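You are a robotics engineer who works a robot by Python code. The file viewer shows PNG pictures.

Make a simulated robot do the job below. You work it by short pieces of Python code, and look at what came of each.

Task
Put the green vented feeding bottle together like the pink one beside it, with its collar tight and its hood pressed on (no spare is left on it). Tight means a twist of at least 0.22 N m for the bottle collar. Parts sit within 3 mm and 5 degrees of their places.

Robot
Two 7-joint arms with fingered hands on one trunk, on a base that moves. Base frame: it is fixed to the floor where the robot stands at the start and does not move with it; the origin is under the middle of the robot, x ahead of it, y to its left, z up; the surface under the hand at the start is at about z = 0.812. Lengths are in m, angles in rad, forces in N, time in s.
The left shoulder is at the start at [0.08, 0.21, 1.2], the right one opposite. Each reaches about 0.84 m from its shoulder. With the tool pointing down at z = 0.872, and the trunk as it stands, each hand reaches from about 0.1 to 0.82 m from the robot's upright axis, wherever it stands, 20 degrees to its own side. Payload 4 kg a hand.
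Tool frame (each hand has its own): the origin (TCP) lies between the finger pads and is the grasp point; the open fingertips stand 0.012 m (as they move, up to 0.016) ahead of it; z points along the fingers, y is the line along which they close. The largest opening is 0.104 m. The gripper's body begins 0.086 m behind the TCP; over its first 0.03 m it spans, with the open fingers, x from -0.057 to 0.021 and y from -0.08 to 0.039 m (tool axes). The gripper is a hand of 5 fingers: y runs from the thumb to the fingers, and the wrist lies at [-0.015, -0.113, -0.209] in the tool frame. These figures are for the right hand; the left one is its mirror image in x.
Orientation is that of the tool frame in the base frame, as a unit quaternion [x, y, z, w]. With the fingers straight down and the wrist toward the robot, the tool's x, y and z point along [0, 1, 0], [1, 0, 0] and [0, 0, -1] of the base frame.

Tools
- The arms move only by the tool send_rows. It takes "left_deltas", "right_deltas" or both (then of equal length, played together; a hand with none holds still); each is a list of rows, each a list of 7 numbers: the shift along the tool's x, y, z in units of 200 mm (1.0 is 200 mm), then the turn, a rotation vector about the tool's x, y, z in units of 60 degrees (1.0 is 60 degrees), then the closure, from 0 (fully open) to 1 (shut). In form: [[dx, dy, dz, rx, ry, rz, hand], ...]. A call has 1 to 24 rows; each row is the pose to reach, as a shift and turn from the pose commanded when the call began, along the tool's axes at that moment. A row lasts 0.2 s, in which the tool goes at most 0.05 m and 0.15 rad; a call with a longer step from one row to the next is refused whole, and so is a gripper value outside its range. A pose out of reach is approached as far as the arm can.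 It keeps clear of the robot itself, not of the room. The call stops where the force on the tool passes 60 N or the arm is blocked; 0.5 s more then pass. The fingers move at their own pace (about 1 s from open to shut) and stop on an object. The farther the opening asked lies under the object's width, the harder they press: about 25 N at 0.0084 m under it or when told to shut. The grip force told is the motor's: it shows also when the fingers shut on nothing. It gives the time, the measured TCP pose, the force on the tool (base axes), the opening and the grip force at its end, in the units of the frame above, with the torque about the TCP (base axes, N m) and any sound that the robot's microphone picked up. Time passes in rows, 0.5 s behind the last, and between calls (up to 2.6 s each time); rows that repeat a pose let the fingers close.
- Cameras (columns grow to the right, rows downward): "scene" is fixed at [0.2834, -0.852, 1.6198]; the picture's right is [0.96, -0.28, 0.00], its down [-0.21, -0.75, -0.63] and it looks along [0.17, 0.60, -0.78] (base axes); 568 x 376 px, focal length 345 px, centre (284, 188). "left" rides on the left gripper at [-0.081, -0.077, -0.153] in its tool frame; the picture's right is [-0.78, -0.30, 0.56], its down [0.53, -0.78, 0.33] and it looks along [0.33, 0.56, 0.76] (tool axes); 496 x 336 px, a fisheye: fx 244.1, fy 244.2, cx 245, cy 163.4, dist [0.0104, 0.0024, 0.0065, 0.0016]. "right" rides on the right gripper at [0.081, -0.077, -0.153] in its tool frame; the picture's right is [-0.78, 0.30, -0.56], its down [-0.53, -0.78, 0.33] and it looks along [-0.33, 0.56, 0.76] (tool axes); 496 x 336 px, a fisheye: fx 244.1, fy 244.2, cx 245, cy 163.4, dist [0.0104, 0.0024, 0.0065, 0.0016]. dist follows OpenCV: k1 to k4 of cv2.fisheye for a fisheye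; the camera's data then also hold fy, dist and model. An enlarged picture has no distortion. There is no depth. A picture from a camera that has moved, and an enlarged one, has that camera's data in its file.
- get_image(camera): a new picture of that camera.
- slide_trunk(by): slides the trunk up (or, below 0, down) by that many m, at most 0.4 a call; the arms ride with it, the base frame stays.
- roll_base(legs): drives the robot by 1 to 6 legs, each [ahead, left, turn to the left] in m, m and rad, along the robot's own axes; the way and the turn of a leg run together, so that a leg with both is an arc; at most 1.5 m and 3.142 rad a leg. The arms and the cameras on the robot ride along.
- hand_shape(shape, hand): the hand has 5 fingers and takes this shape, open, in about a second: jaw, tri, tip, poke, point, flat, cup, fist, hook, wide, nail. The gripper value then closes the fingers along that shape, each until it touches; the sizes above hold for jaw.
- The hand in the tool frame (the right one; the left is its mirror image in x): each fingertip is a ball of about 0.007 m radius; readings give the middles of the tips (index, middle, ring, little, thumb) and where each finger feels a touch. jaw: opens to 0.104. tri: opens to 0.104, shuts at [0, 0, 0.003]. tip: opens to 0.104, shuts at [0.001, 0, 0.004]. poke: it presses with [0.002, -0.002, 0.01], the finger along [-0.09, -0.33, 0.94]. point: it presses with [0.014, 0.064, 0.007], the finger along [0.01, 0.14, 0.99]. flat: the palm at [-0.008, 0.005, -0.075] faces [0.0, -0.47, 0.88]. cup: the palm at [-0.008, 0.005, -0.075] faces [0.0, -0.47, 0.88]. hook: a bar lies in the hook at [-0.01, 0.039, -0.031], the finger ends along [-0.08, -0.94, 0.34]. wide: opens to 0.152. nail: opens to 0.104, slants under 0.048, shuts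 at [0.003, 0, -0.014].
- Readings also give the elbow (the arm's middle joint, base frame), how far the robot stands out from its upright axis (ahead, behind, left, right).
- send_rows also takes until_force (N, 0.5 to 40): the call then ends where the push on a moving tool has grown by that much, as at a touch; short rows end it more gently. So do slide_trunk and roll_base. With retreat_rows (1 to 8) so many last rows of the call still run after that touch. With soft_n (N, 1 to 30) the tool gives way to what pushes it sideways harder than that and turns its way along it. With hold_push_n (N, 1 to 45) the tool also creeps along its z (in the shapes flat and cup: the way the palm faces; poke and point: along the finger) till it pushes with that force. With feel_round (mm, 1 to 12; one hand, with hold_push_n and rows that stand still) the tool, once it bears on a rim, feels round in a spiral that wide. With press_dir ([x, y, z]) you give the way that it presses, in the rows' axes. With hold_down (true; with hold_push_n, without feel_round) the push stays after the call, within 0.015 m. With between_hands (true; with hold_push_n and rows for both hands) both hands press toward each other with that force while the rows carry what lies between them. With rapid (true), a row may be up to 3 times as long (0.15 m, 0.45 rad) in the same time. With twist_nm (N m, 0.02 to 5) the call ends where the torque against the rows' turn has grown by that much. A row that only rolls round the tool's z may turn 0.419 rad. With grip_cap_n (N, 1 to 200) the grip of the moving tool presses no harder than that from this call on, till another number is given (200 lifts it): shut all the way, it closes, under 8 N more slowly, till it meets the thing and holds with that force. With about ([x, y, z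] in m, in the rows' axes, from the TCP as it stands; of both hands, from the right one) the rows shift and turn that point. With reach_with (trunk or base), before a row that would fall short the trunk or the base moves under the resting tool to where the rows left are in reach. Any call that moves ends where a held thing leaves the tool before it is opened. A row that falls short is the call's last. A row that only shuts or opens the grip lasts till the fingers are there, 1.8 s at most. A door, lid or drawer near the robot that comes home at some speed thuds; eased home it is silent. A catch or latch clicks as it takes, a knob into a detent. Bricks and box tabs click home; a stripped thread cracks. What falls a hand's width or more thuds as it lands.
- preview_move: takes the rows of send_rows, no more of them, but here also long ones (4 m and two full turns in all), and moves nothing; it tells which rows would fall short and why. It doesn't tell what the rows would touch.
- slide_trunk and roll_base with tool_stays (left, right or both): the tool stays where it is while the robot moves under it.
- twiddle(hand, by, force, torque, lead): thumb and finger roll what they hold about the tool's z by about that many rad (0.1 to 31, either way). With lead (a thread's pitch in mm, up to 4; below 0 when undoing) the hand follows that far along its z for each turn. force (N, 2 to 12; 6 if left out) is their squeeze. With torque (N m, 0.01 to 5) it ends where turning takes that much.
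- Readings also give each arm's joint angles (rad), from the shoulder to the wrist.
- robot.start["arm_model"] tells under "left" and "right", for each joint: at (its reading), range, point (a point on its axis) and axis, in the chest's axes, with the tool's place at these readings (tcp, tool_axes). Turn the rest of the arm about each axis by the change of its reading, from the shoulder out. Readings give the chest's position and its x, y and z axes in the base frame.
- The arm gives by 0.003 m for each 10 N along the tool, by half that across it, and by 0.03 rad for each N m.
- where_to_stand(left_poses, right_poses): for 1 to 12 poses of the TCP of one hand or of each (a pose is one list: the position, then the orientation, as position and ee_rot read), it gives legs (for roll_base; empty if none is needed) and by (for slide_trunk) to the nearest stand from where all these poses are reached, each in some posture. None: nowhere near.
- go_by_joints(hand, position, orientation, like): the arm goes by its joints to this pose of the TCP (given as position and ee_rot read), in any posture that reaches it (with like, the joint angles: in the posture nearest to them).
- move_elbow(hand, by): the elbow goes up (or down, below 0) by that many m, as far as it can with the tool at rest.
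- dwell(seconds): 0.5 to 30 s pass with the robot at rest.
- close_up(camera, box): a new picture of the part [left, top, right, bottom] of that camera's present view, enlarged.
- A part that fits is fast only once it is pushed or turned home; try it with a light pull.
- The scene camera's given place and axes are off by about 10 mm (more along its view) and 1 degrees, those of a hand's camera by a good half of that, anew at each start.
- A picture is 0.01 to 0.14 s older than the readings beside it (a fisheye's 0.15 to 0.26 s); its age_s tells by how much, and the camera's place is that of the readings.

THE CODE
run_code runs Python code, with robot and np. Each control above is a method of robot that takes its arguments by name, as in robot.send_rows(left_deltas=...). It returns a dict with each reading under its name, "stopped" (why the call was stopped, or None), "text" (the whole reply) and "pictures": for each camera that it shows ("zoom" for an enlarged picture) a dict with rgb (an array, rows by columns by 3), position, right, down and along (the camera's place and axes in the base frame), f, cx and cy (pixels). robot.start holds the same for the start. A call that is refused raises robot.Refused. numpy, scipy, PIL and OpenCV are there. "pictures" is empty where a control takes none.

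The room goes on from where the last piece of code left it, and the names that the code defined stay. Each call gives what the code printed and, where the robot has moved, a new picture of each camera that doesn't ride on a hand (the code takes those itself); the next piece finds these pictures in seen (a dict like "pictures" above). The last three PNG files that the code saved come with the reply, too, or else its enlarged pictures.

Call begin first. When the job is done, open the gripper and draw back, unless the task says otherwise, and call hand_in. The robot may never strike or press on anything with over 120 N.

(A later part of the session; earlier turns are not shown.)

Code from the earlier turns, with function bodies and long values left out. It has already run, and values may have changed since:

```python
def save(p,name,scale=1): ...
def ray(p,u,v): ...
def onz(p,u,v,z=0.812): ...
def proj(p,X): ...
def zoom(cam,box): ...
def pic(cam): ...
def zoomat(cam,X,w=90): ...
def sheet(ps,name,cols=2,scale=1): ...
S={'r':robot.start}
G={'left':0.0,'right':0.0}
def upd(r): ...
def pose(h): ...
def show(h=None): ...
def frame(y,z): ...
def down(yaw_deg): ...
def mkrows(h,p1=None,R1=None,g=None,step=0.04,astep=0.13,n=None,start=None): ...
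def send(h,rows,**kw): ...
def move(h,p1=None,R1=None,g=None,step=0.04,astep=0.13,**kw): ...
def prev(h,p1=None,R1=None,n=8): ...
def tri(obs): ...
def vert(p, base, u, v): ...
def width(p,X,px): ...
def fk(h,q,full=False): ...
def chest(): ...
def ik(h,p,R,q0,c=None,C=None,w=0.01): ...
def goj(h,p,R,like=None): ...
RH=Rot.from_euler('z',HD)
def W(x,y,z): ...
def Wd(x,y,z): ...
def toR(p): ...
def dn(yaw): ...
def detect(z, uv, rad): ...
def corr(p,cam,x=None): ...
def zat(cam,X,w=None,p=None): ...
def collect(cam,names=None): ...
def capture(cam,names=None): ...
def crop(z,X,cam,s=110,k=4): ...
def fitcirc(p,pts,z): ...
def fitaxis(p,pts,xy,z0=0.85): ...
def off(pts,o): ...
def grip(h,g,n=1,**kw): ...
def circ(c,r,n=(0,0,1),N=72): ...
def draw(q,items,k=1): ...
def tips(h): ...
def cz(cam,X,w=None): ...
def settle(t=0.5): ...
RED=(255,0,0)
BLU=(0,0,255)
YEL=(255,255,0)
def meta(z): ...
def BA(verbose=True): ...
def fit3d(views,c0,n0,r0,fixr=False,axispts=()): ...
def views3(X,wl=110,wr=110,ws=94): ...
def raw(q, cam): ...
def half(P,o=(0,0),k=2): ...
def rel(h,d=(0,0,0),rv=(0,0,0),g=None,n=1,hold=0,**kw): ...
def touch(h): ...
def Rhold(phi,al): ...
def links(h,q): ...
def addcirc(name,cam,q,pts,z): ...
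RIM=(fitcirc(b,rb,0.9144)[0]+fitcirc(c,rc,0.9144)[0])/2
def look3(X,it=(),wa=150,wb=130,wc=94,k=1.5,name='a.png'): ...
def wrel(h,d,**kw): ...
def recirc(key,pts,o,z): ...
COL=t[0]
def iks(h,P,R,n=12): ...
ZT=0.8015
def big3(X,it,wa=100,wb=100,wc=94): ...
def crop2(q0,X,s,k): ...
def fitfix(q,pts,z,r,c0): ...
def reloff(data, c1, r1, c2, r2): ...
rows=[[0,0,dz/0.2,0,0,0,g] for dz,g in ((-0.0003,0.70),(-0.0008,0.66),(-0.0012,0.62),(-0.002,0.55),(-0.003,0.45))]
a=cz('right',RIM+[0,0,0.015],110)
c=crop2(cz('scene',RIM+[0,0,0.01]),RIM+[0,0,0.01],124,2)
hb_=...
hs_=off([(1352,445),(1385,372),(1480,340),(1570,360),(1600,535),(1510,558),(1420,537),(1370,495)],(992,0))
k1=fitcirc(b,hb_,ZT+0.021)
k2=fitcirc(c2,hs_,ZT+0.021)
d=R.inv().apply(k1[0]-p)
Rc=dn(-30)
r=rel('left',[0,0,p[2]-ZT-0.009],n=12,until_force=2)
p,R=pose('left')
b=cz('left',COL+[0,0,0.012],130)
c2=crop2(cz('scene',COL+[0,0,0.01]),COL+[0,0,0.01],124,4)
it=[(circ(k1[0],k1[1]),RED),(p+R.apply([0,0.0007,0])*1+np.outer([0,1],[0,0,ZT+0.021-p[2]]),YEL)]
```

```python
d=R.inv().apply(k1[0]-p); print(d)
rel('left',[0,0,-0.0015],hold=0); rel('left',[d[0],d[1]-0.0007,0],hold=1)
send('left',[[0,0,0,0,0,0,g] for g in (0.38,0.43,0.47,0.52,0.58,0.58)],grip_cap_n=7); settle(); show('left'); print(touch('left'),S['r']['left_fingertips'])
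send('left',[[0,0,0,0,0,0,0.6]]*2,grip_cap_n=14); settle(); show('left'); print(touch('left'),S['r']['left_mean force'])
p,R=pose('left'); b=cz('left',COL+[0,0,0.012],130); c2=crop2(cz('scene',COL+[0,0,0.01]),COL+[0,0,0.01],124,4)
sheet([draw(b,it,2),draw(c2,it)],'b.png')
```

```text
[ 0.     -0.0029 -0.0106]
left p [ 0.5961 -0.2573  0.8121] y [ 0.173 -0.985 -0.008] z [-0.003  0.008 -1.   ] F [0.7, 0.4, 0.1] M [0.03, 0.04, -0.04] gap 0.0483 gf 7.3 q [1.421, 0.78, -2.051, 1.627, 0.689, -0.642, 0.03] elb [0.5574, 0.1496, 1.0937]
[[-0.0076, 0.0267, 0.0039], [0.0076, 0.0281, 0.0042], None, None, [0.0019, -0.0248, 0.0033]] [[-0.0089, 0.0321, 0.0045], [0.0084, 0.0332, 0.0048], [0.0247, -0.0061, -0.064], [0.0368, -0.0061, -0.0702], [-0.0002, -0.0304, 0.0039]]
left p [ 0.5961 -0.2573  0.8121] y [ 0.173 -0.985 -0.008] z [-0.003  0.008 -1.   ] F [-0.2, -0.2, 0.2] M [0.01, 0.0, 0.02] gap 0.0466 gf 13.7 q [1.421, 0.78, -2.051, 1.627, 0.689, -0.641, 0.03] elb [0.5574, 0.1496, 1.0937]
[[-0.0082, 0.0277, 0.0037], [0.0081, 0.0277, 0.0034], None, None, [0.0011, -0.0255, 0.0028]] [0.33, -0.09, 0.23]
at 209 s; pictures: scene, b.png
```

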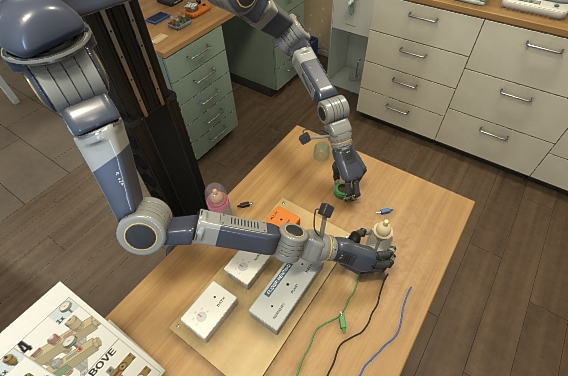

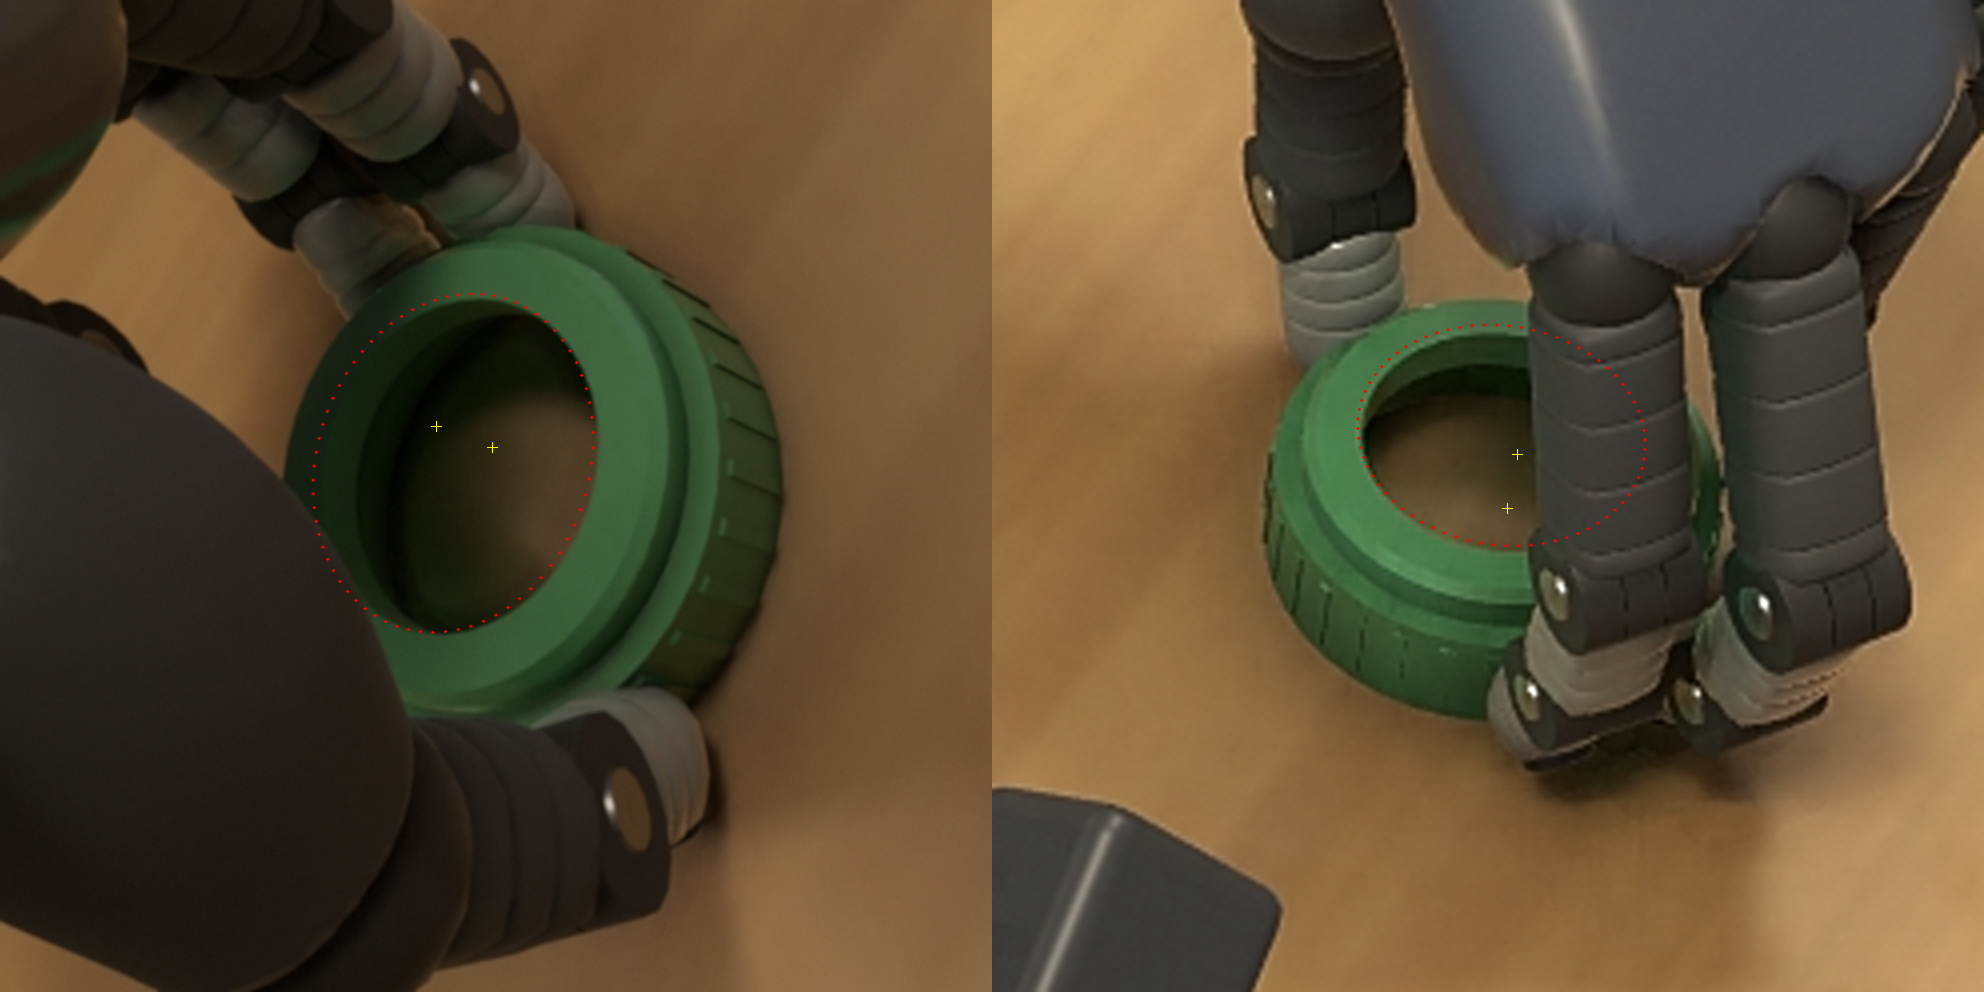

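```python
p,R=pose('left'); COLT=R.inv().apply(np.r_[k1[0][:2],ZT]-p); print(COLT)
move('left',p+[0,0,0.02],step=0.006); print(touch('left'))
move('left',p+[0,0,0.19],step=0.03)
send('right',[[0,0,0,0,0,0,0.56]]*2,grip_cap_n=13); send('right',[[0,0,0,0,0,0,0.58]]*2,grip_cap_n=20); settle(); show('right'); print(touch('right'),S['r']['right_mean force'])
Rc=dn(-20)
move('left',RIM+[0,0,0.085],Rc,step=0.025)
move('left',RIM+[-0.001,0.001,0.058],Rc,step=0.01); settle(); show(); print(touch('left'))
p,R=pose('left'); Cc=p+R.apply([0,0.001,0.0106])
a,b,c=big3(RIM+[0,0,0.035],[(circ(RIM+[0,0,0.0045],0.0225),RED),(circ(Cc,0.0282),BLU)],150,120)
```

```text
[0.0002 0.0018 0.0106]
[[-0.0083, 0.0267, 0.0042], [0.008, 0.0286, 0.0038], None, None, [0.0015, -0.0243, 0.003]]
right p [ 0.5989 -0.4716  0.8698] y [ 0.471 -0.882 -0.001] z [ 0.785  0.42  -0.456] F [-0.1, 0.0, 0.0] M [-0.03, 0.03, -0.01] gap 0.0487 gf 15.5 q [0.311, 0.51, -1.117, 0.951, 1.641, -0.082, 0.084] elb [0.094, -0.3857, 1.0346]
[[0.006, 0.0282, 0.0044], [-0.0106, 0.0303, 0.0036], [-0.0258, 0.0282, 0.0021], None, [0.0002, -0.0267, -0.0001]] [0.45, -0.59, 0.06]
left p [ 0.5976 -0.474   0.9712] y [ 0.347 -0.938  0.004] z [ 0.001 -0.004 -1.   ] F [0.8, 0.2, -0.8] M [0.02, 0.0, -0.03] gap 0.0465 gf 13.7 q [0.478, 1.091, -1.415, 1.379, 0.724, -1.054, 0.588] elb [0.6307, -0.063, 1.1607]
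right p [ 0.5998 -0.4715  0.8694] y [ 0.47  -0.883  0.001] z [ 0.787  0.418 -0.454] F [-0.1, 1.2, 2.6] M [0.02, 0.0, -0.06] gap 0.0488 gf 15.7 q [0.328, 0.522, -1.159, 0.96, 1.6, -0.068, 0.154] elb [0.0941, -0.3924, 1.0351]
[[-0.0075, 0.0276, 0.0039], [0.0084, 0.0274, 0.0038], None, None, [0.0007, -0.0248, 0.002]]
at 218 s; pictures: scene, a.png, b.png
```

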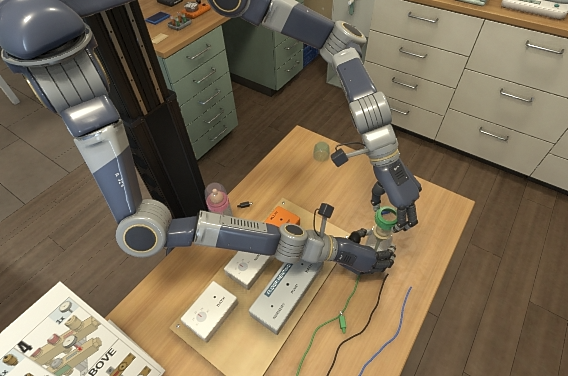

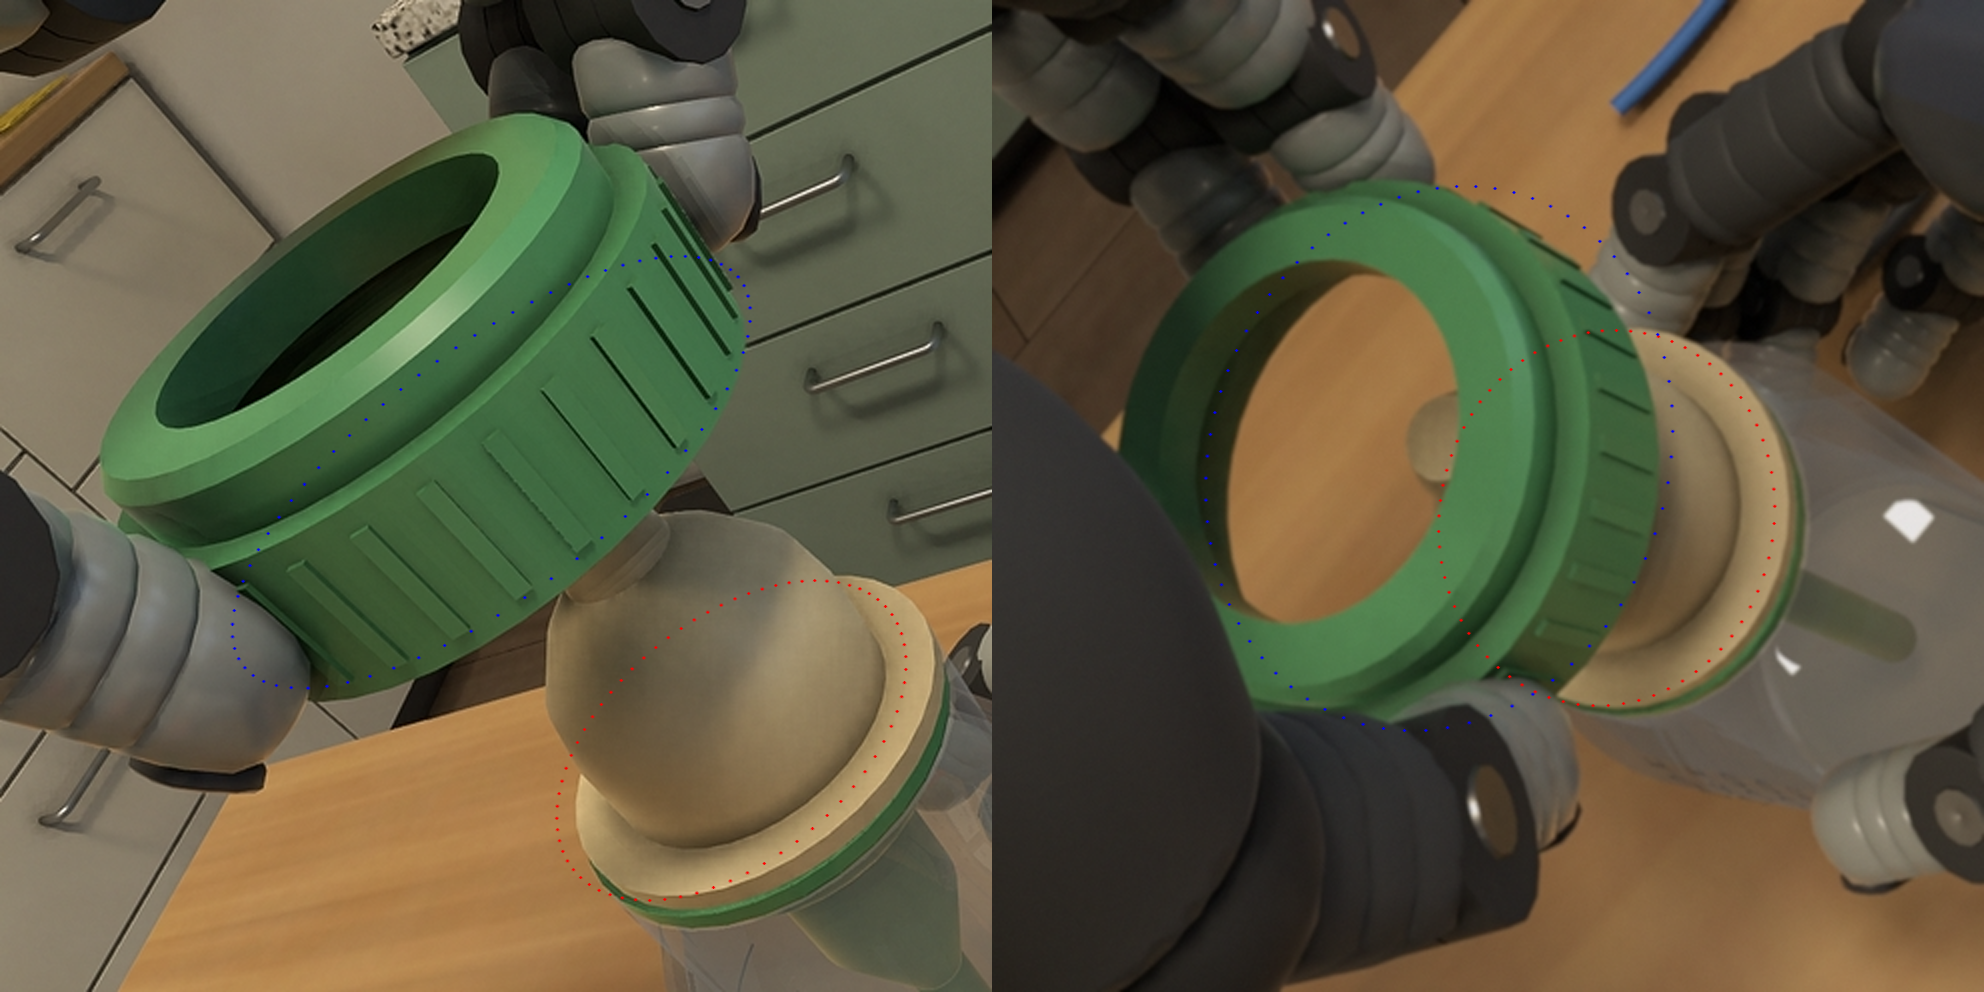

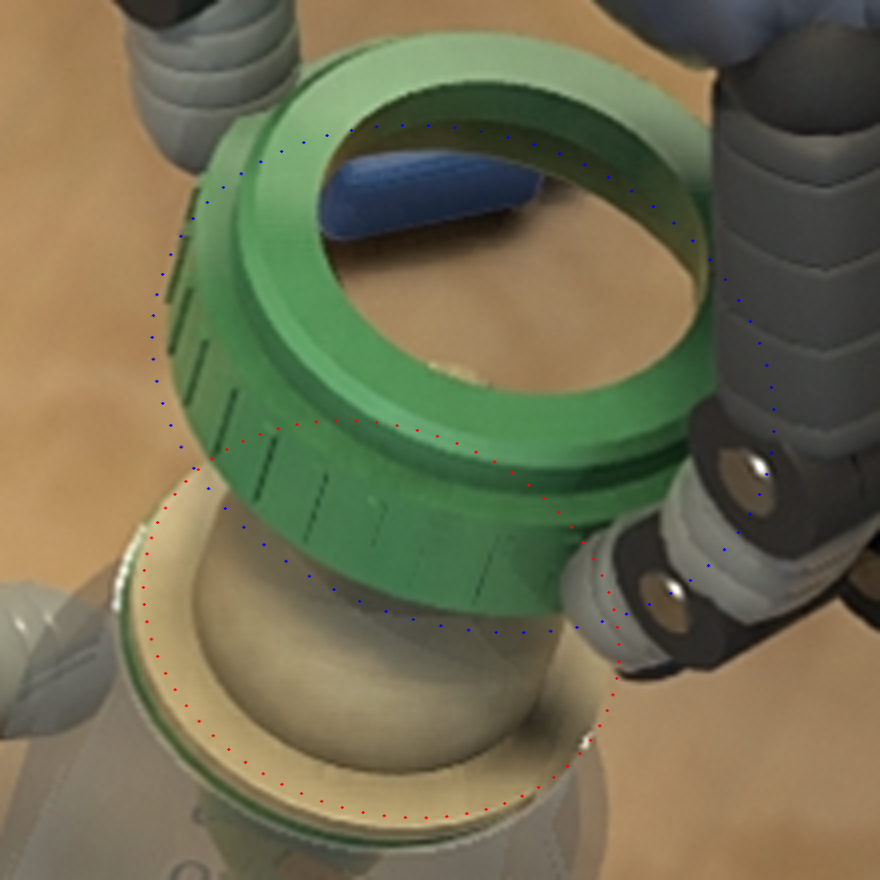

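```python
ha=half([(157,405),(185,345),(260,270),(350,205),(440,162),(485,154),(498,178),(470,235),(400,305),(320,365),(240,410),(185,427)])
hb_=half([(1197,470),(1215,380),(1265,300),(1345,260),(1410,280),(1450,340),(1460,420),(1445,510),(1400,585),(1310,622),(1245,605),(1210,550)],(992,0))
hc=[(320,215),(345,135),(410,92),(490,82),(590,110),(670,175),(707,265),(680,345),(610,385),(540,394),(440,370),(360,305)]
ta=half([(835,575),(885,583),(925,617),(937,665),(922,725),(880,785),(815,843),(745,882),(680,897),(620,885),(585,850),(576,810)])
tb=half([(1635,327),(1700,345),(1755,395),(1785,470),(1788,540),(1768,610),(1720,670),(1660,700),(1600,707)],(992,0))
tc=[(195,470),(145,540),(132,610),(150,690),(210,765),(300,815),(400,828),(490,815),(560,775),(605,715)]
H0=p+[0,0,0.0105]; T0=RIM+[0,0,0.0045]
for nm,q,h_,t_ in (('right',a,ha,ta),('left',b,hb_,tb),('scene',c,hc,tc)):
    f1=fit3d([(q,h_)],H0,[0,0,1],0.0174,fixr=True); f2=fit3d([(q,t_)],T0,[0,0,1],0.0225,fixr=True)
    print(nm,'collar',f1[0],f1[1],np.abs(f1[3]).max().round(2),'teat',f2[0],f2[1],np.abs(f2[3]).max().round(2))
f1=fit3d([(a,ha),(b,hb_),(c,hc)],H0,[0,0,1],0.0174); print(f1[:3],np.abs(f1[3]).max())
f2=fit3d([(a,ta),(b,tb),(c,tc)],T0,[0,0,1],0.0225); print(f2[:3],np.abs(f2[3]).max())
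print(R.inv().apply(f1[0]-p),R.inv().apply(f1[1]))
```

```text
right collar [ 0.5997 -0.4744  0.9795] [-0.0162  0.0073  0.9998] 0.12 teat [ 0.5947 -0.4772  0.9197] [-0.0001 -0.017   0.9999] 0.14
left collar [ 0.5978 -0.4718  0.9793] [0.1607 0.0092 0.987 ] 0.39 teat [ 0.596  -0.4751  0.9193] [0.0443 0.0478 0.9979] 0.17
scene collar [ 0.5997 -0.4732  0.9797] [ 0.0465 -0.0037  0.9989] 0.16 teat [ 0.591  -0.4831  0.9337] [-0.148   0.0001  0.989 ] 0.22
(array([ 0.5988, -0.4728,  0.9794]), array([0.0241, 0.0025, 0.9997]), np.float64(0.017183295124222564)) 2.4591985235156972
(array([ 0.5966, -0.4764,  0.9185]), array([-0.0067,  0.0166,  0.9998]), np.float64(0.02271154275372998)) 1.2497849455288117
[ 0.0015 -0.0006 -0.0082] [ 0.0227  0.0099 -0.9997]
at 218 s; pictures: none, as the robot has not moved
```

```python
wrel('left',[-0.0022,-0.0033,0],hold=1)
p,R=pose('left'); r=rel('left',[0,0,p[2]-0.937],n=9,until_force=2); print(r['stopped']); settle(); show()
p,R=pose('left'); Cc=p+R.apply([0.001,0,0.012]); T0=f2[0]
a,b,c=big3(RIM+[0,0,0.018],[(circ(T0,0.0225),RED),(circ(Cc,0.028),BLU)],130,110)
```

```text
None
left p [ 0.5952 -0.4745  0.9366] y [ 0.347 -0.938  0.004] z [ 0.001 -0.004 -1.   ] F [-0.5, -0.1, 0.2] M [-0.03, -0.01, -0.01] gap 0.0465 gf 13.7 q [0.463, 1.035, -1.452, 1.316, 0.675, -0.976, 0.595] elb [0.6257, -0.0653, 1.1458]
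right p [ 0.5997 -0.4715  0.8693] y [ 0.47  -0.883  0.001] z [ 0.787  0.418 -0.454] F [0.0, 0.3, 1.3] M [-0.03, 0.02, 0.02] gap 0.0492 gf 15.9 q [0.312, 0.508, -1.119, 0.955, 1.641, -0.082, 0.082] elb [0.0934, -0.3872, 1.0343]
at 221 s; pictures: scene, a.png, b.png
```

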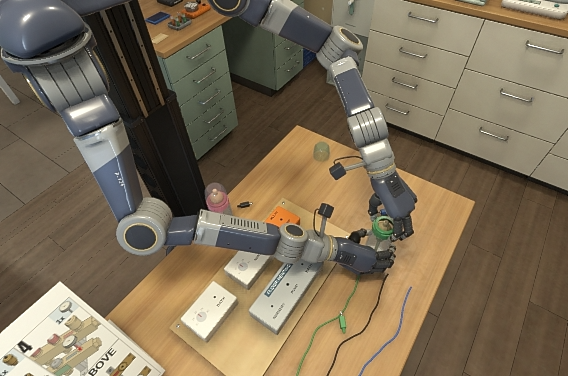

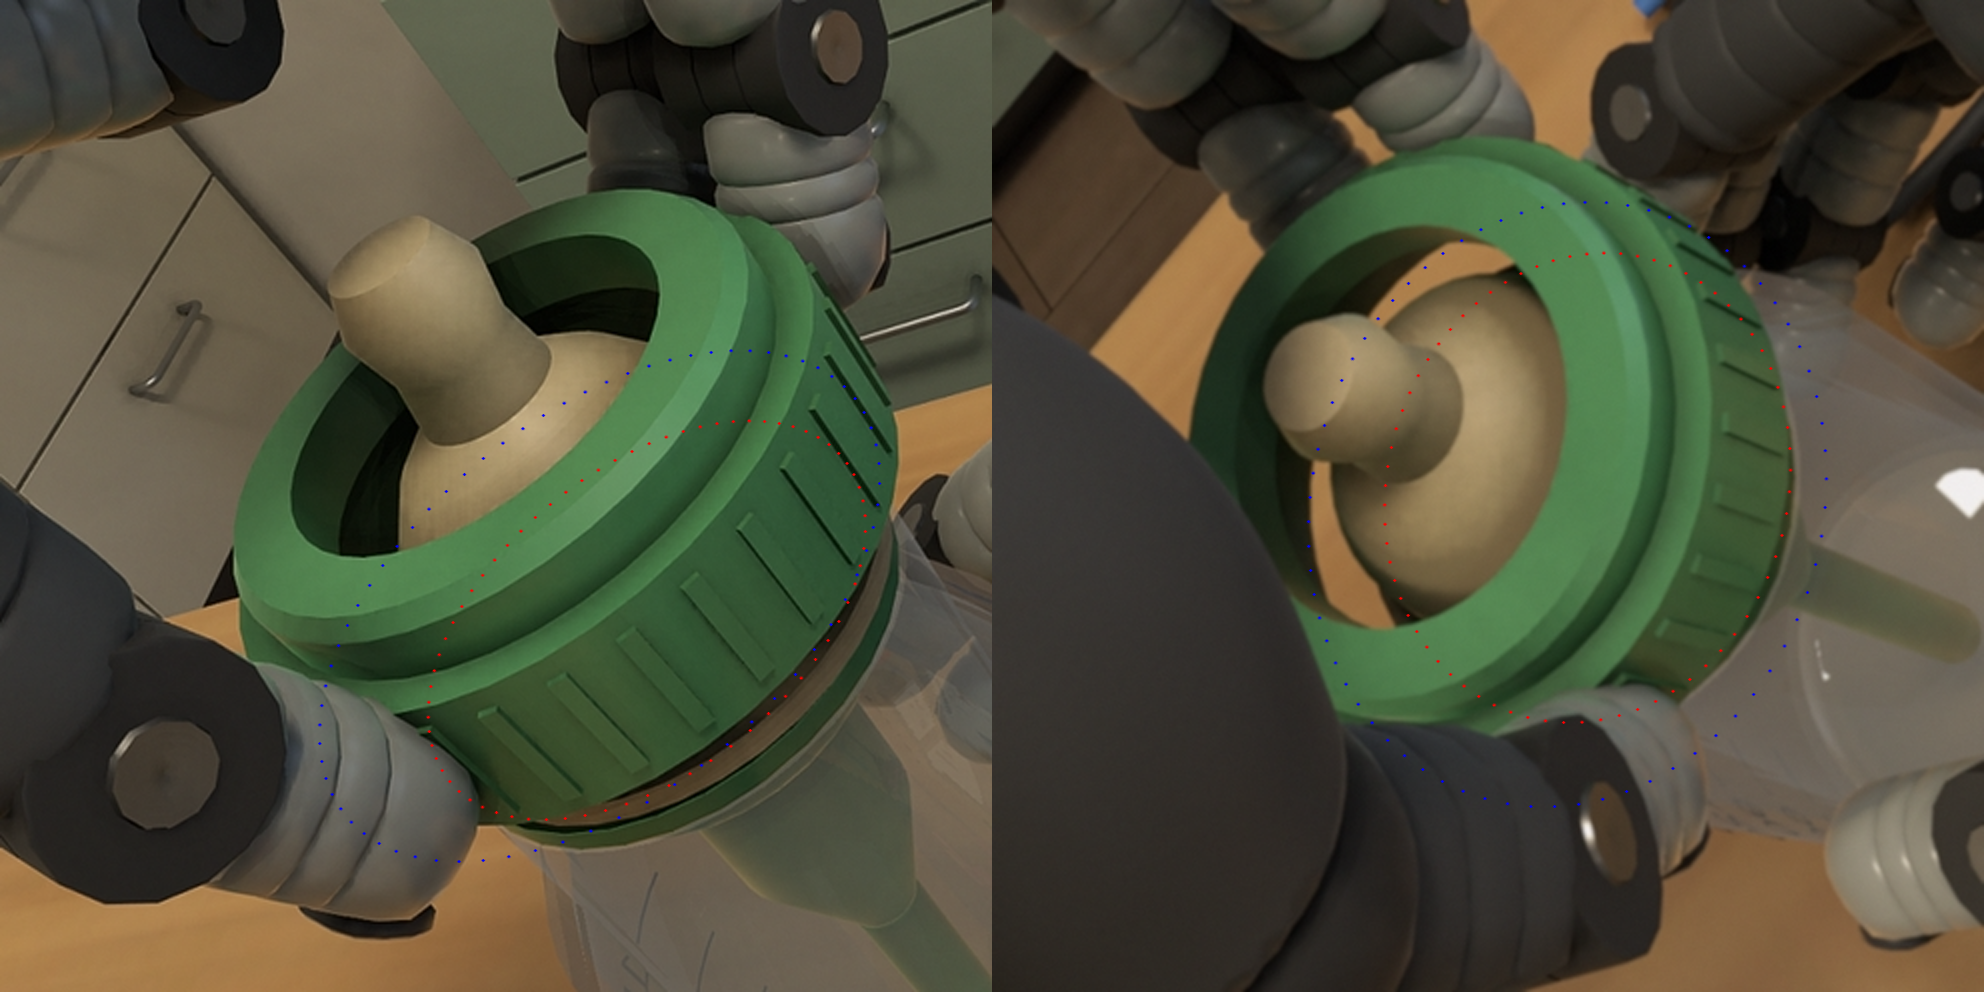

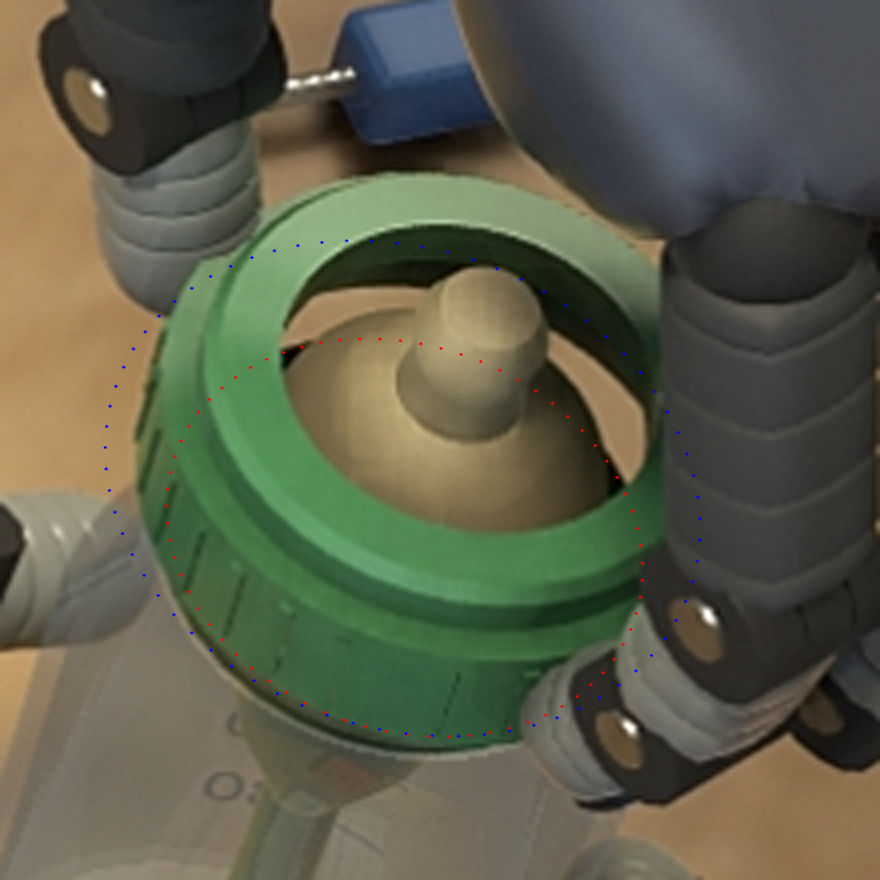

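```python
ha=half([(292,490),(315,420),(360,365),(480,265),(545,240),(600,236),(650,258),(659,305),(640,360),(590,425),(520,490),(440,538),(360,556),(310,540)])
hb_=half([(1236,470),(1255,360),(1310,280),(1380,235),(1440,227),(1510,255),(1555,325),(1567,410),(1555,500),(1510,580),(1450,620),(1380,629),(1310,605)],(992,0))
hc=[(280,350),(305,280),(360,238),(430,224),(520,240),(600,290),(650,370),(660,420),(640,475),(580,520),(500,534),(410,515),(335,460),(293,400)]
H0=p+[0,0,0.0082]
cs=[]
for q,h_ in ((a,ha),(b,hb_),(c,hc)):
    k,e=fitfix(q,h_,H0[2],0.0173,H0); cs.append((q,*proj(q,k)[0])); print(k,e)
Hc,e=tri(cs); print('hole',Hc,e)
Nt,e=tri([(a,380/2,257/2),(b,(1309-992)/2,376/2),(c,492,308)]); print('nip',Nt,e, 'diff',Hc-Nt)
nb=[half([(425,440),(460,444),(500,427),(535,395),(551,360)]),half([(1375,482),(1410,478),(1445,450),(1462,405),(1455,370),(1430,348)],(992,0)),[(398,380),(410,412),(440,435),(475,441),(510,428),(527,400)]]
cs=[]
for q,h_ in zip((a,b,c),nb):
    k,e=fitfix(q,h_,Nt[2]-0.014,0.0058,H0); cs.append((q,*proj(q,k)[0])); print(k,e)
Nb,e=tri(cs); print('nipbase',Nb,e,'diff',Hc-Nb)
print(fit3d([(a,ha),(b,hb_),(c,hc)],H0,[0,0,1],0.0174)[:3],fit3d([(a,ha)],H0,[0,0,1],0.0173,fixr=True)[:3])
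```

```text
[ 0.5979 -0.4777  0.9448] 0.0008749867713855226
[ 0.5995 -0.4767  0.9448] 0.001185245070346081
[ 0.5981 -0.4759  0.9448] 0.0005129694294173613
hole [ 0.598  -0.4768  0.9455] [0.0011 0.0009 0.0006]
nip [ 0.5972 -0.4776  0.9588] [0.0011 0.0012 0.0007] diff [ 0.0008  0.0008 -0.0133]
[ 0.5952 -0.4777  0.9448] 0.000304474390331131
[ 0.5986 -0.4774  0.9448] 0.00063528482040838
[ 0.5968 -0.4769  0.9448] 0.00019085544047896773
nipbase [ 0.5973 -0.4774  0.9447] [0.0011 0.0012 0.0007] diff [0.0007 0.0006 0.0008]
(array([ 0.5981, -0.4766,  0.9453]), array([0.0058, 0.0234, 0.9997]), np.float64(0.01752540612814973)) (array([ 0.5959, -0.4772,  0.9458]), array([0.0036, 0.0152, 0.9999]), 0.0173)
at 221 s; pictures: none, as the robot has not moved
```

```python
wrel('left',[-0.001,-0.0008,0],hold=1)
r=rel('left',[0,0,0.022],n=22,until_force=3); print(r['stopped']); print([l for l in r['text'].split('\n') if l.split(':')[0] not in r]); settle(); show(); print(touch('left'),S['r']['left_mean force'],S['r']['right_mean force'])
a,b,c=big3(RIM+[0,0,0.010],[],130,110)
```

```text
stopped in row 17 (left hand): the force on the tool changed by as much as was asked; the commanded pose now lies on the row's line, as far along as the tool got
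[]
left p [ 0.5949 -0.4761  0.9218] y [ 0.344 -0.939  0.   ] z [ 0.  0. -1.] F [-0.9, 2.2, -0.3] M [0.18, 0.06, -0.04] gap 0.0464 gf 13.8 q [0.452, 1.011, -1.457, 1.286, 0.656, -0.951, 0.593] elb [0.6198, -0.0657, 1.1384]
right p [ 0.5997 -0.4721  0.8695] y [ 0.472 -0.882  0.001] z [ 0.784  0.419 -0.458] F [-0.1, -1.3, -0.1] M [-0.1, -0.01, 0.02] gap 0.0492 gf 16.4 q [0.312, 0.508, -1.117, 0.955, 1.641, -0.082, 0.08] elb [0.0934, -0.3872, 1.0343]
[[-0.0076, 0.0263, 0.0042], [0.0081, 0.0268, 0.0041], None, None, [0.0015, -0.0263, 0.0028]] [-0.73, 1.85, 0.28] [0.59, -1.88, 0.12]
at 226 s; pictures: scene, a.png, b.png
```

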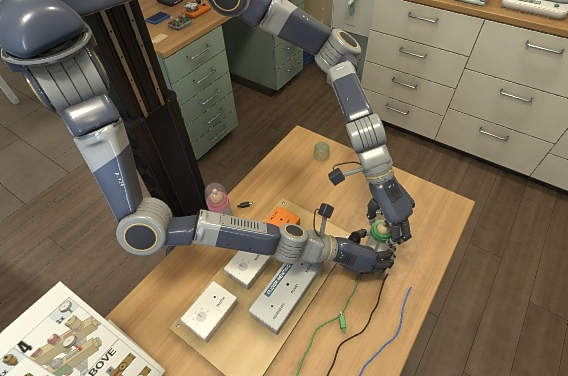

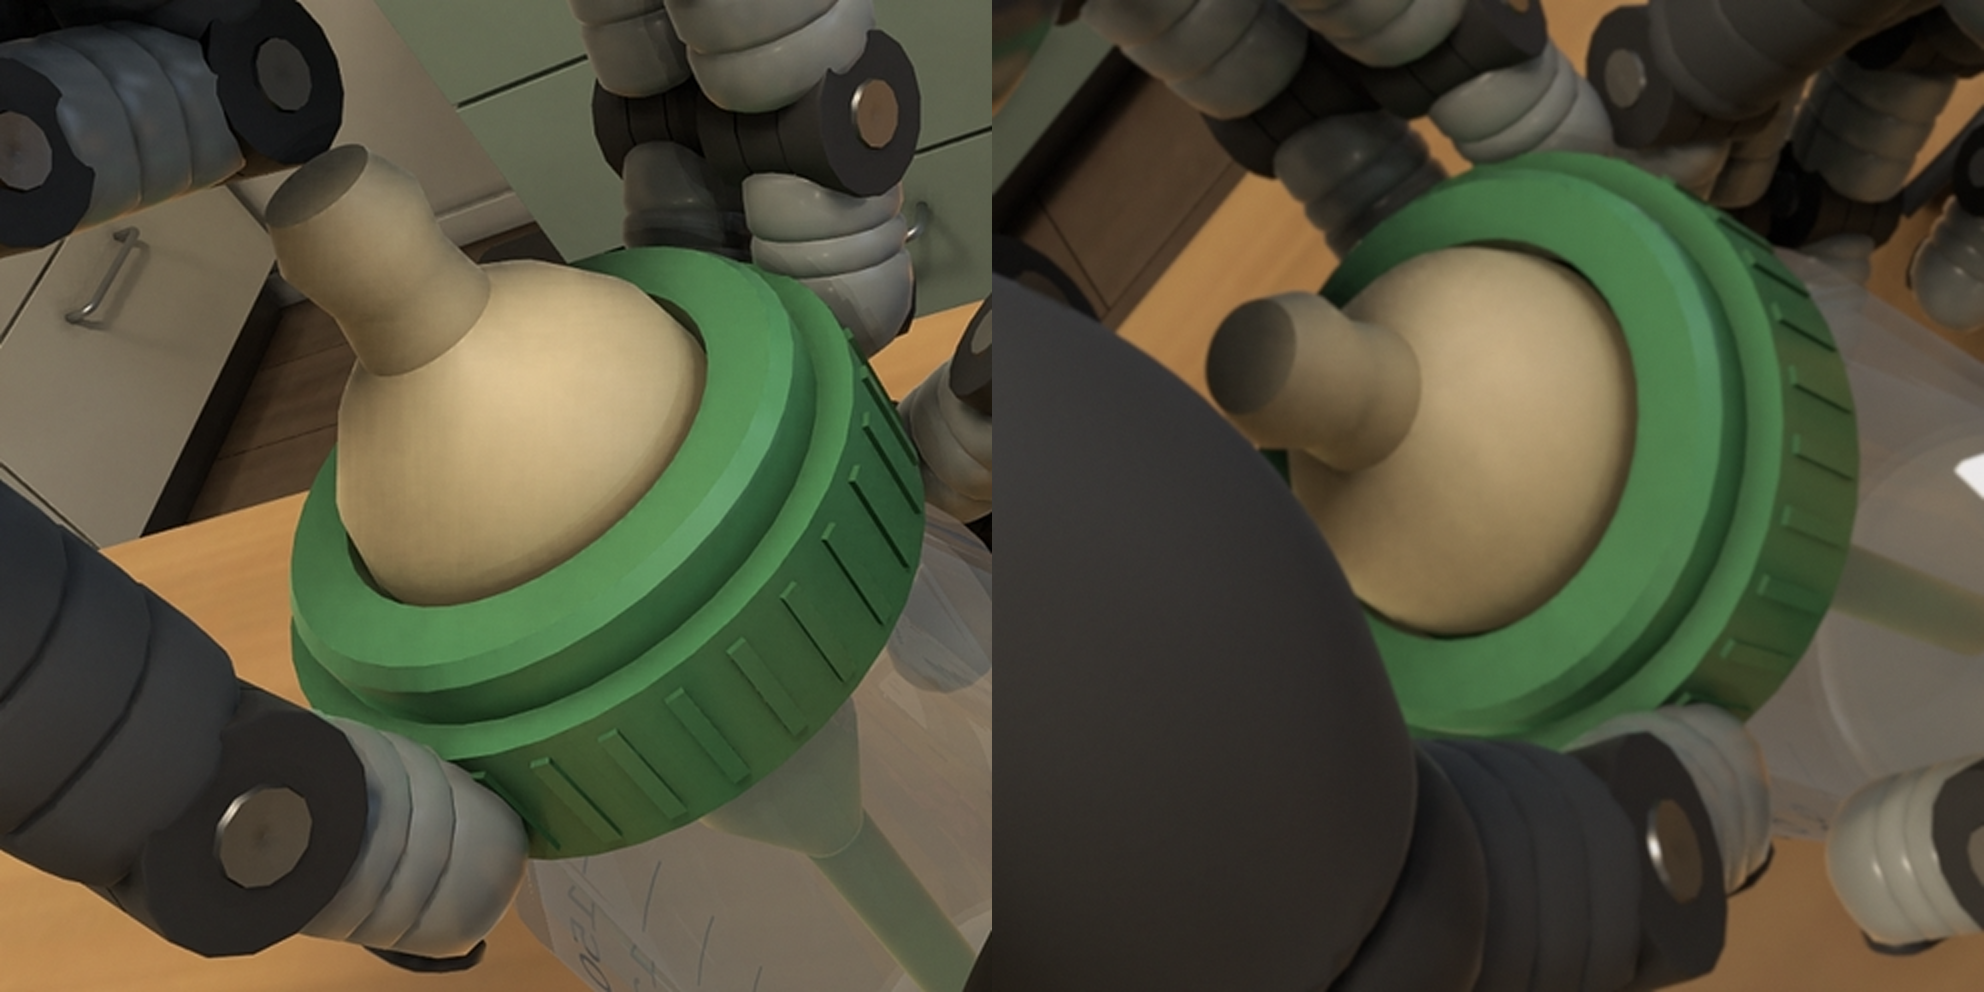

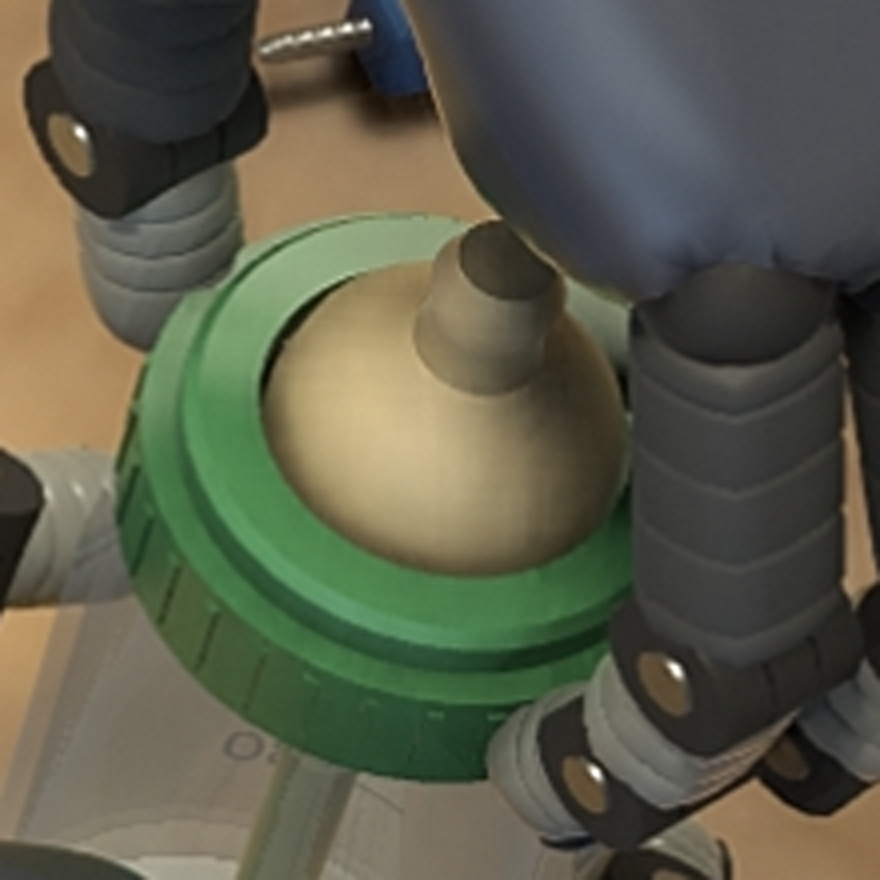

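```python
def ft(n=4):
    F=[];M=[];Fr=[];Mr=[]
    for i in range(n):
        r=settle(0.5); F.append(r['left_mean force']); M.append(r['left_moment']); Fr.append(r['right_mean force']); Mr.append(r['right_moment'])
    F,M,Fr,Mr=[np.mean(x,0) for x in (F,M,Fr,Mr)]
    print('  L F',np.round(F,2),'M',np.round(M,3),' R F',np.round(Fr,2),'M',np.round(Mr,3),'pL',pose('left')[0]); return F,M,Fr,Mr
F,M,Fr,Mr=ft()
p,R=pose('left'); rel('left',[0,0,0],R.inv().apply([0.012,0.004,0]),hold=1); ft()
```

```text
L F [-0.08  1.53  0.35] M [ 0.152  0.055 -0.028]  R F [ 0.26 -1.5   0.09] M [-0.065 -0.025  0.032] pL [ 0.5948 -0.4764  0.9216]
  L F [0.17 0.98 0.42] M [0.093 0.015 0.015]  R F [-0.12 -1.19  0.16] M [-0.068 -0.018  0.017] pL [ 0.594  -0.4777  0.9224]
at 230 s; pictures: scene
```

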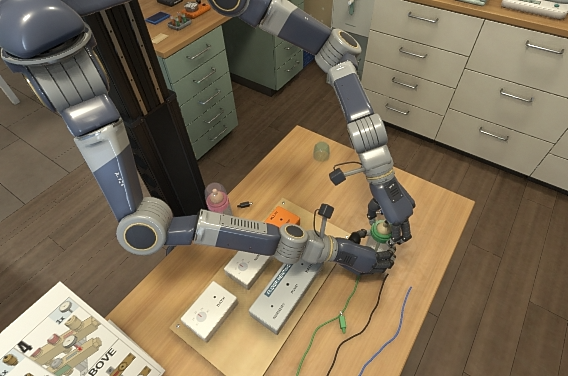

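```python
p,R=pose('left'); rel('left',[0,0,0],R.inv().apply([0.008,0.0,0]),hold=1)
def yaw(h='left'):
    y=RH.inv().apply(pose(h)[1].apply([0,1,0])); return np.degrees(np.arctan2(y[1],y[0]))
AB=[0.0005,0.001,0.0]
def turn(deg,n=None,dz=0.0,**kw):
    n=n or int(np.ceil(abs(deg)/5))
    rows=[[0,0,dz*k/n/0.2,0,0,deg*k/n/60,G['left']] for k in range(1,n+1)]
    return send('left',rows,about=AB,**kw)
print(robot.preview_move(left_deltas=[[0,0,0,0,0,55*k/11/60,0.6] for k in range(1,12)])['text'].split('\n')[0])
y0=yaw(); z0=pose('left')[0][2]
r=turn(55,hold_push_n=3,twist_nm=0.2); print(r['text']); ft(); print(yaw()-y0,pose('left')[0][2]-z0)
a,b,c=look3(RIM+[0,0,0.005],wa=150,wb=130)
```

```text
every row is in reach
time: 233.8
left_position: [0.5953, -0.4771, 0.9212]
left_ee_rot: [0.954, -0.299, -0.003, -0.008]
left_ft_force: [0.5, 3.2, 2.7]
left_moment: [0.06, -0.05, 0.03]
left_finger_gap: 0.0464
left_finger_force: 13.2
left_shape: tri
left_fingertips: [[-0.0081, 0.0304, 0.0042], [0.009, 0.033, 0.0041], [0.025, -0.0034, -0.0653], [0.0369, -0.0055, -0.0711], [-0.0001, -0.0314, 0.0025]]
left_touch: [[-0.0071, 0.0265, 0.0045], [0.0078, 0.0268, 0.0045], -, -, [0.0012, -0.026, 0.0032]]
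left_joint angles: [0.342, 1.091, -1.272, 0.848, 1.553, -1.073, -1.007]
left_elbow: [0.6152, -0.0993, 1.1548]
right_position: [0.5984, -0.4748, 0.8676]
right_ee_rot: [0.828, 0.207, 0.506, -0.125]
right_ft_force: [-0.1, -2.2, 0.5]
right_moment: [-0.05, 0.02, -0.05]
right_finger_gap: 0.0492
right_finger_force: 16.4
right_shape: jaw
right_fingertips: [[0.0055, 0.0332, 0.0036], [-0.0111, 0.0348, 0.0037], [-0.0268, 0.0328, -0.0005], [-0.0429, 0.0305, -0.0124], [0.0, -0.0298, 0.0021]]
right_touch: [[0.0062, 0.0294, 0.0025], [-0.0112, 0.0296, 0.0031], [-0.0264, 0.0288, 0.0006], -, [0.0002, -0.0254, 0.0004]]
right_joint angles: [0.307, 0.506, -1.103, 0.951, 1.651, -0.087, 0.063]
right_elbow: [0.0961, -0.3852, 1.0337]
left joints allow a turn about the tool's z of: [0.524, -2.793]
trunk travel left (down, up): [-0.676, 0.164]
robot x, y, heading: [0.1669, -0.0569, -0.871]
stands out: [0.665, 0.27, 0.391, 0.345]
chest position: [0.171, -0.058, 1.3017]
chest axes: [[0.6431, -0.7657, -0.0028], [0.7657, 0.6431, -0.0001], [0.0019, -0.0021, 1.0]]
  L F [0.61 2.61 2.89] M [ 0.09  -0.048  0.035]  R F [ 0.02 -2.53  0.5 ] M [-0.048  0.01  -0.005] pL [ 0.5952 -0.4769  0.921 ]
-54.956109389535555 -0.0012999999999999678
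at 236 s; pictures: scene, a.png
```

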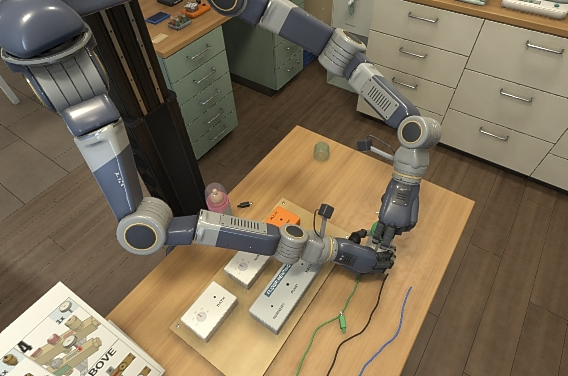

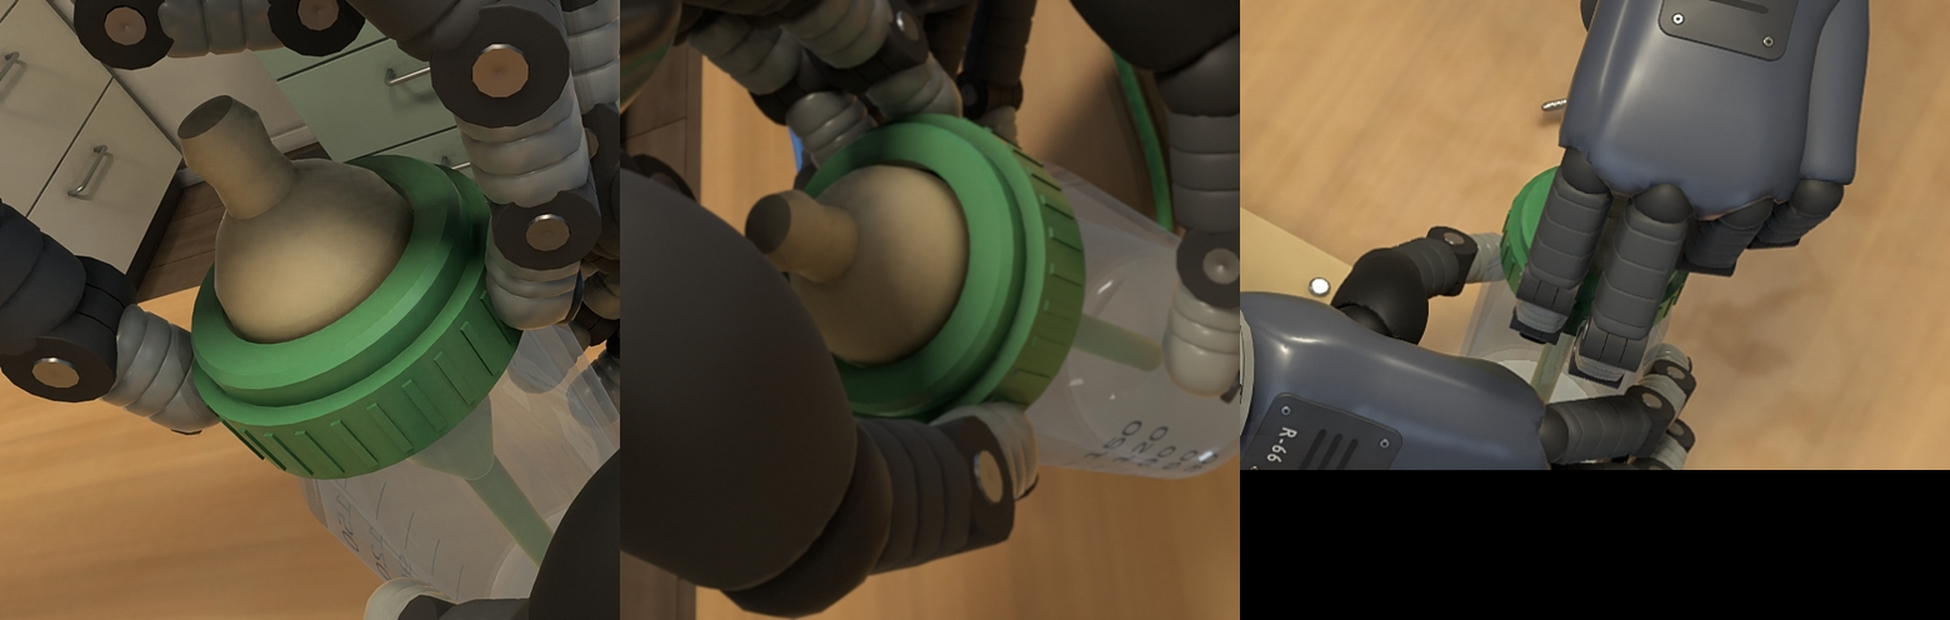

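```python
LOG=[]
def regrip(y_to=-15,cap=14,F=None):
    send('left',[[0,0,0,0,0,0,0.37]]); 
    p,R=pose('left'); deg=yaw()-y_to; n=int(np.ceil(abs(deg)/10))
    d=np.zeros(3) if F is None else R.inv().apply(np.array([F[0],F[1],0])*0.0003+[0,0,0.0005])
    rows=[[*(d*k/n/0.2),0,0,deg*k/n/60,0.37] for k in range(1,n+1)]
    if np.linalg.norm(d)>0: rows=[[0,0,0,0,0,deg*k/n/60,0.37] for k in range(1,n+1)]
    r=send('left',rows,about=AB)
    if r['stopped']: print('STOP back',r['stopped'])
    if np.linalg.norm(d)>0: wrel('left',R.apply(d))
    r=send('left',[[0,0,0,0,0,0,g] for g in (0.45,0.52,0.6,0.6)],grip_cap_n=cap)
    return r
def extra(r):
    return [l for l in r['text'].split('\n') if any(w in l.lower() for w in ('sound','click','crack','thud','heard','stopped'))]
def stroke(deg=60,F=None,tw=0.2,cap=14):
    regrip(-15,cap,F); r=settle(); print(' gripped',np.round(S['r']['left_mean force'],1),touch('left'))
    y0=yaw(); z0=pose('left')[0][2]
    r=turn(deg,hold_push_n=3,twist_nm=tw); print(extra(r)); out=ft(3); print(' turned',round(yaw()-y0,1),'z',pose('left')[0][2])
    LOG.append((yaw()-y0,pose('left')[0][2],out[1][2])); return r,out
F=np.array([0.6,2.6,0])
for i in range(2):
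    r,out=stroke(60,F); F=out[0]
    if r['stopped']: break
a,b,c=look3(RIM+[0,0,0.005],wa=150,wb=130)
```

```text
gripped [ 0.4 -0.5  0.1] [[-0.007, 0.0275, 0.0034], [0.0083, 0.0278, 0.0041], None, None, [0.0, -0.0253, 0.0031]]
[]
  L F [0.29 1.74 3.64] M [ 0.03  -0.013  0.057]  R F [-0.22 -0.55  1.52] M [ 0.017  0.053 -0.037] pL [ 0.5956 -0.4757  0.9195]
 turned -60.2 z 0.9195
 gripped [ 0.2 -1.6  0.1] [[-0.0071, 0.0269, 0.0042], [0.0083, 0.0281, 0.0044], None, None, [-0.0001, -0.0246, 0.0034]]
[]
  L F [ 1.92 -0.12  3.42] M [ 0.017 -0.01   0.037]  R F [-1.41  0.58  0.35] M [-0.083 -0.03  -0.04 ] pL [ 0.5946 -0.4743  0.9186]
 turned -60.2 z 0.9186
at 256 s; pictures: scene, a.png
```

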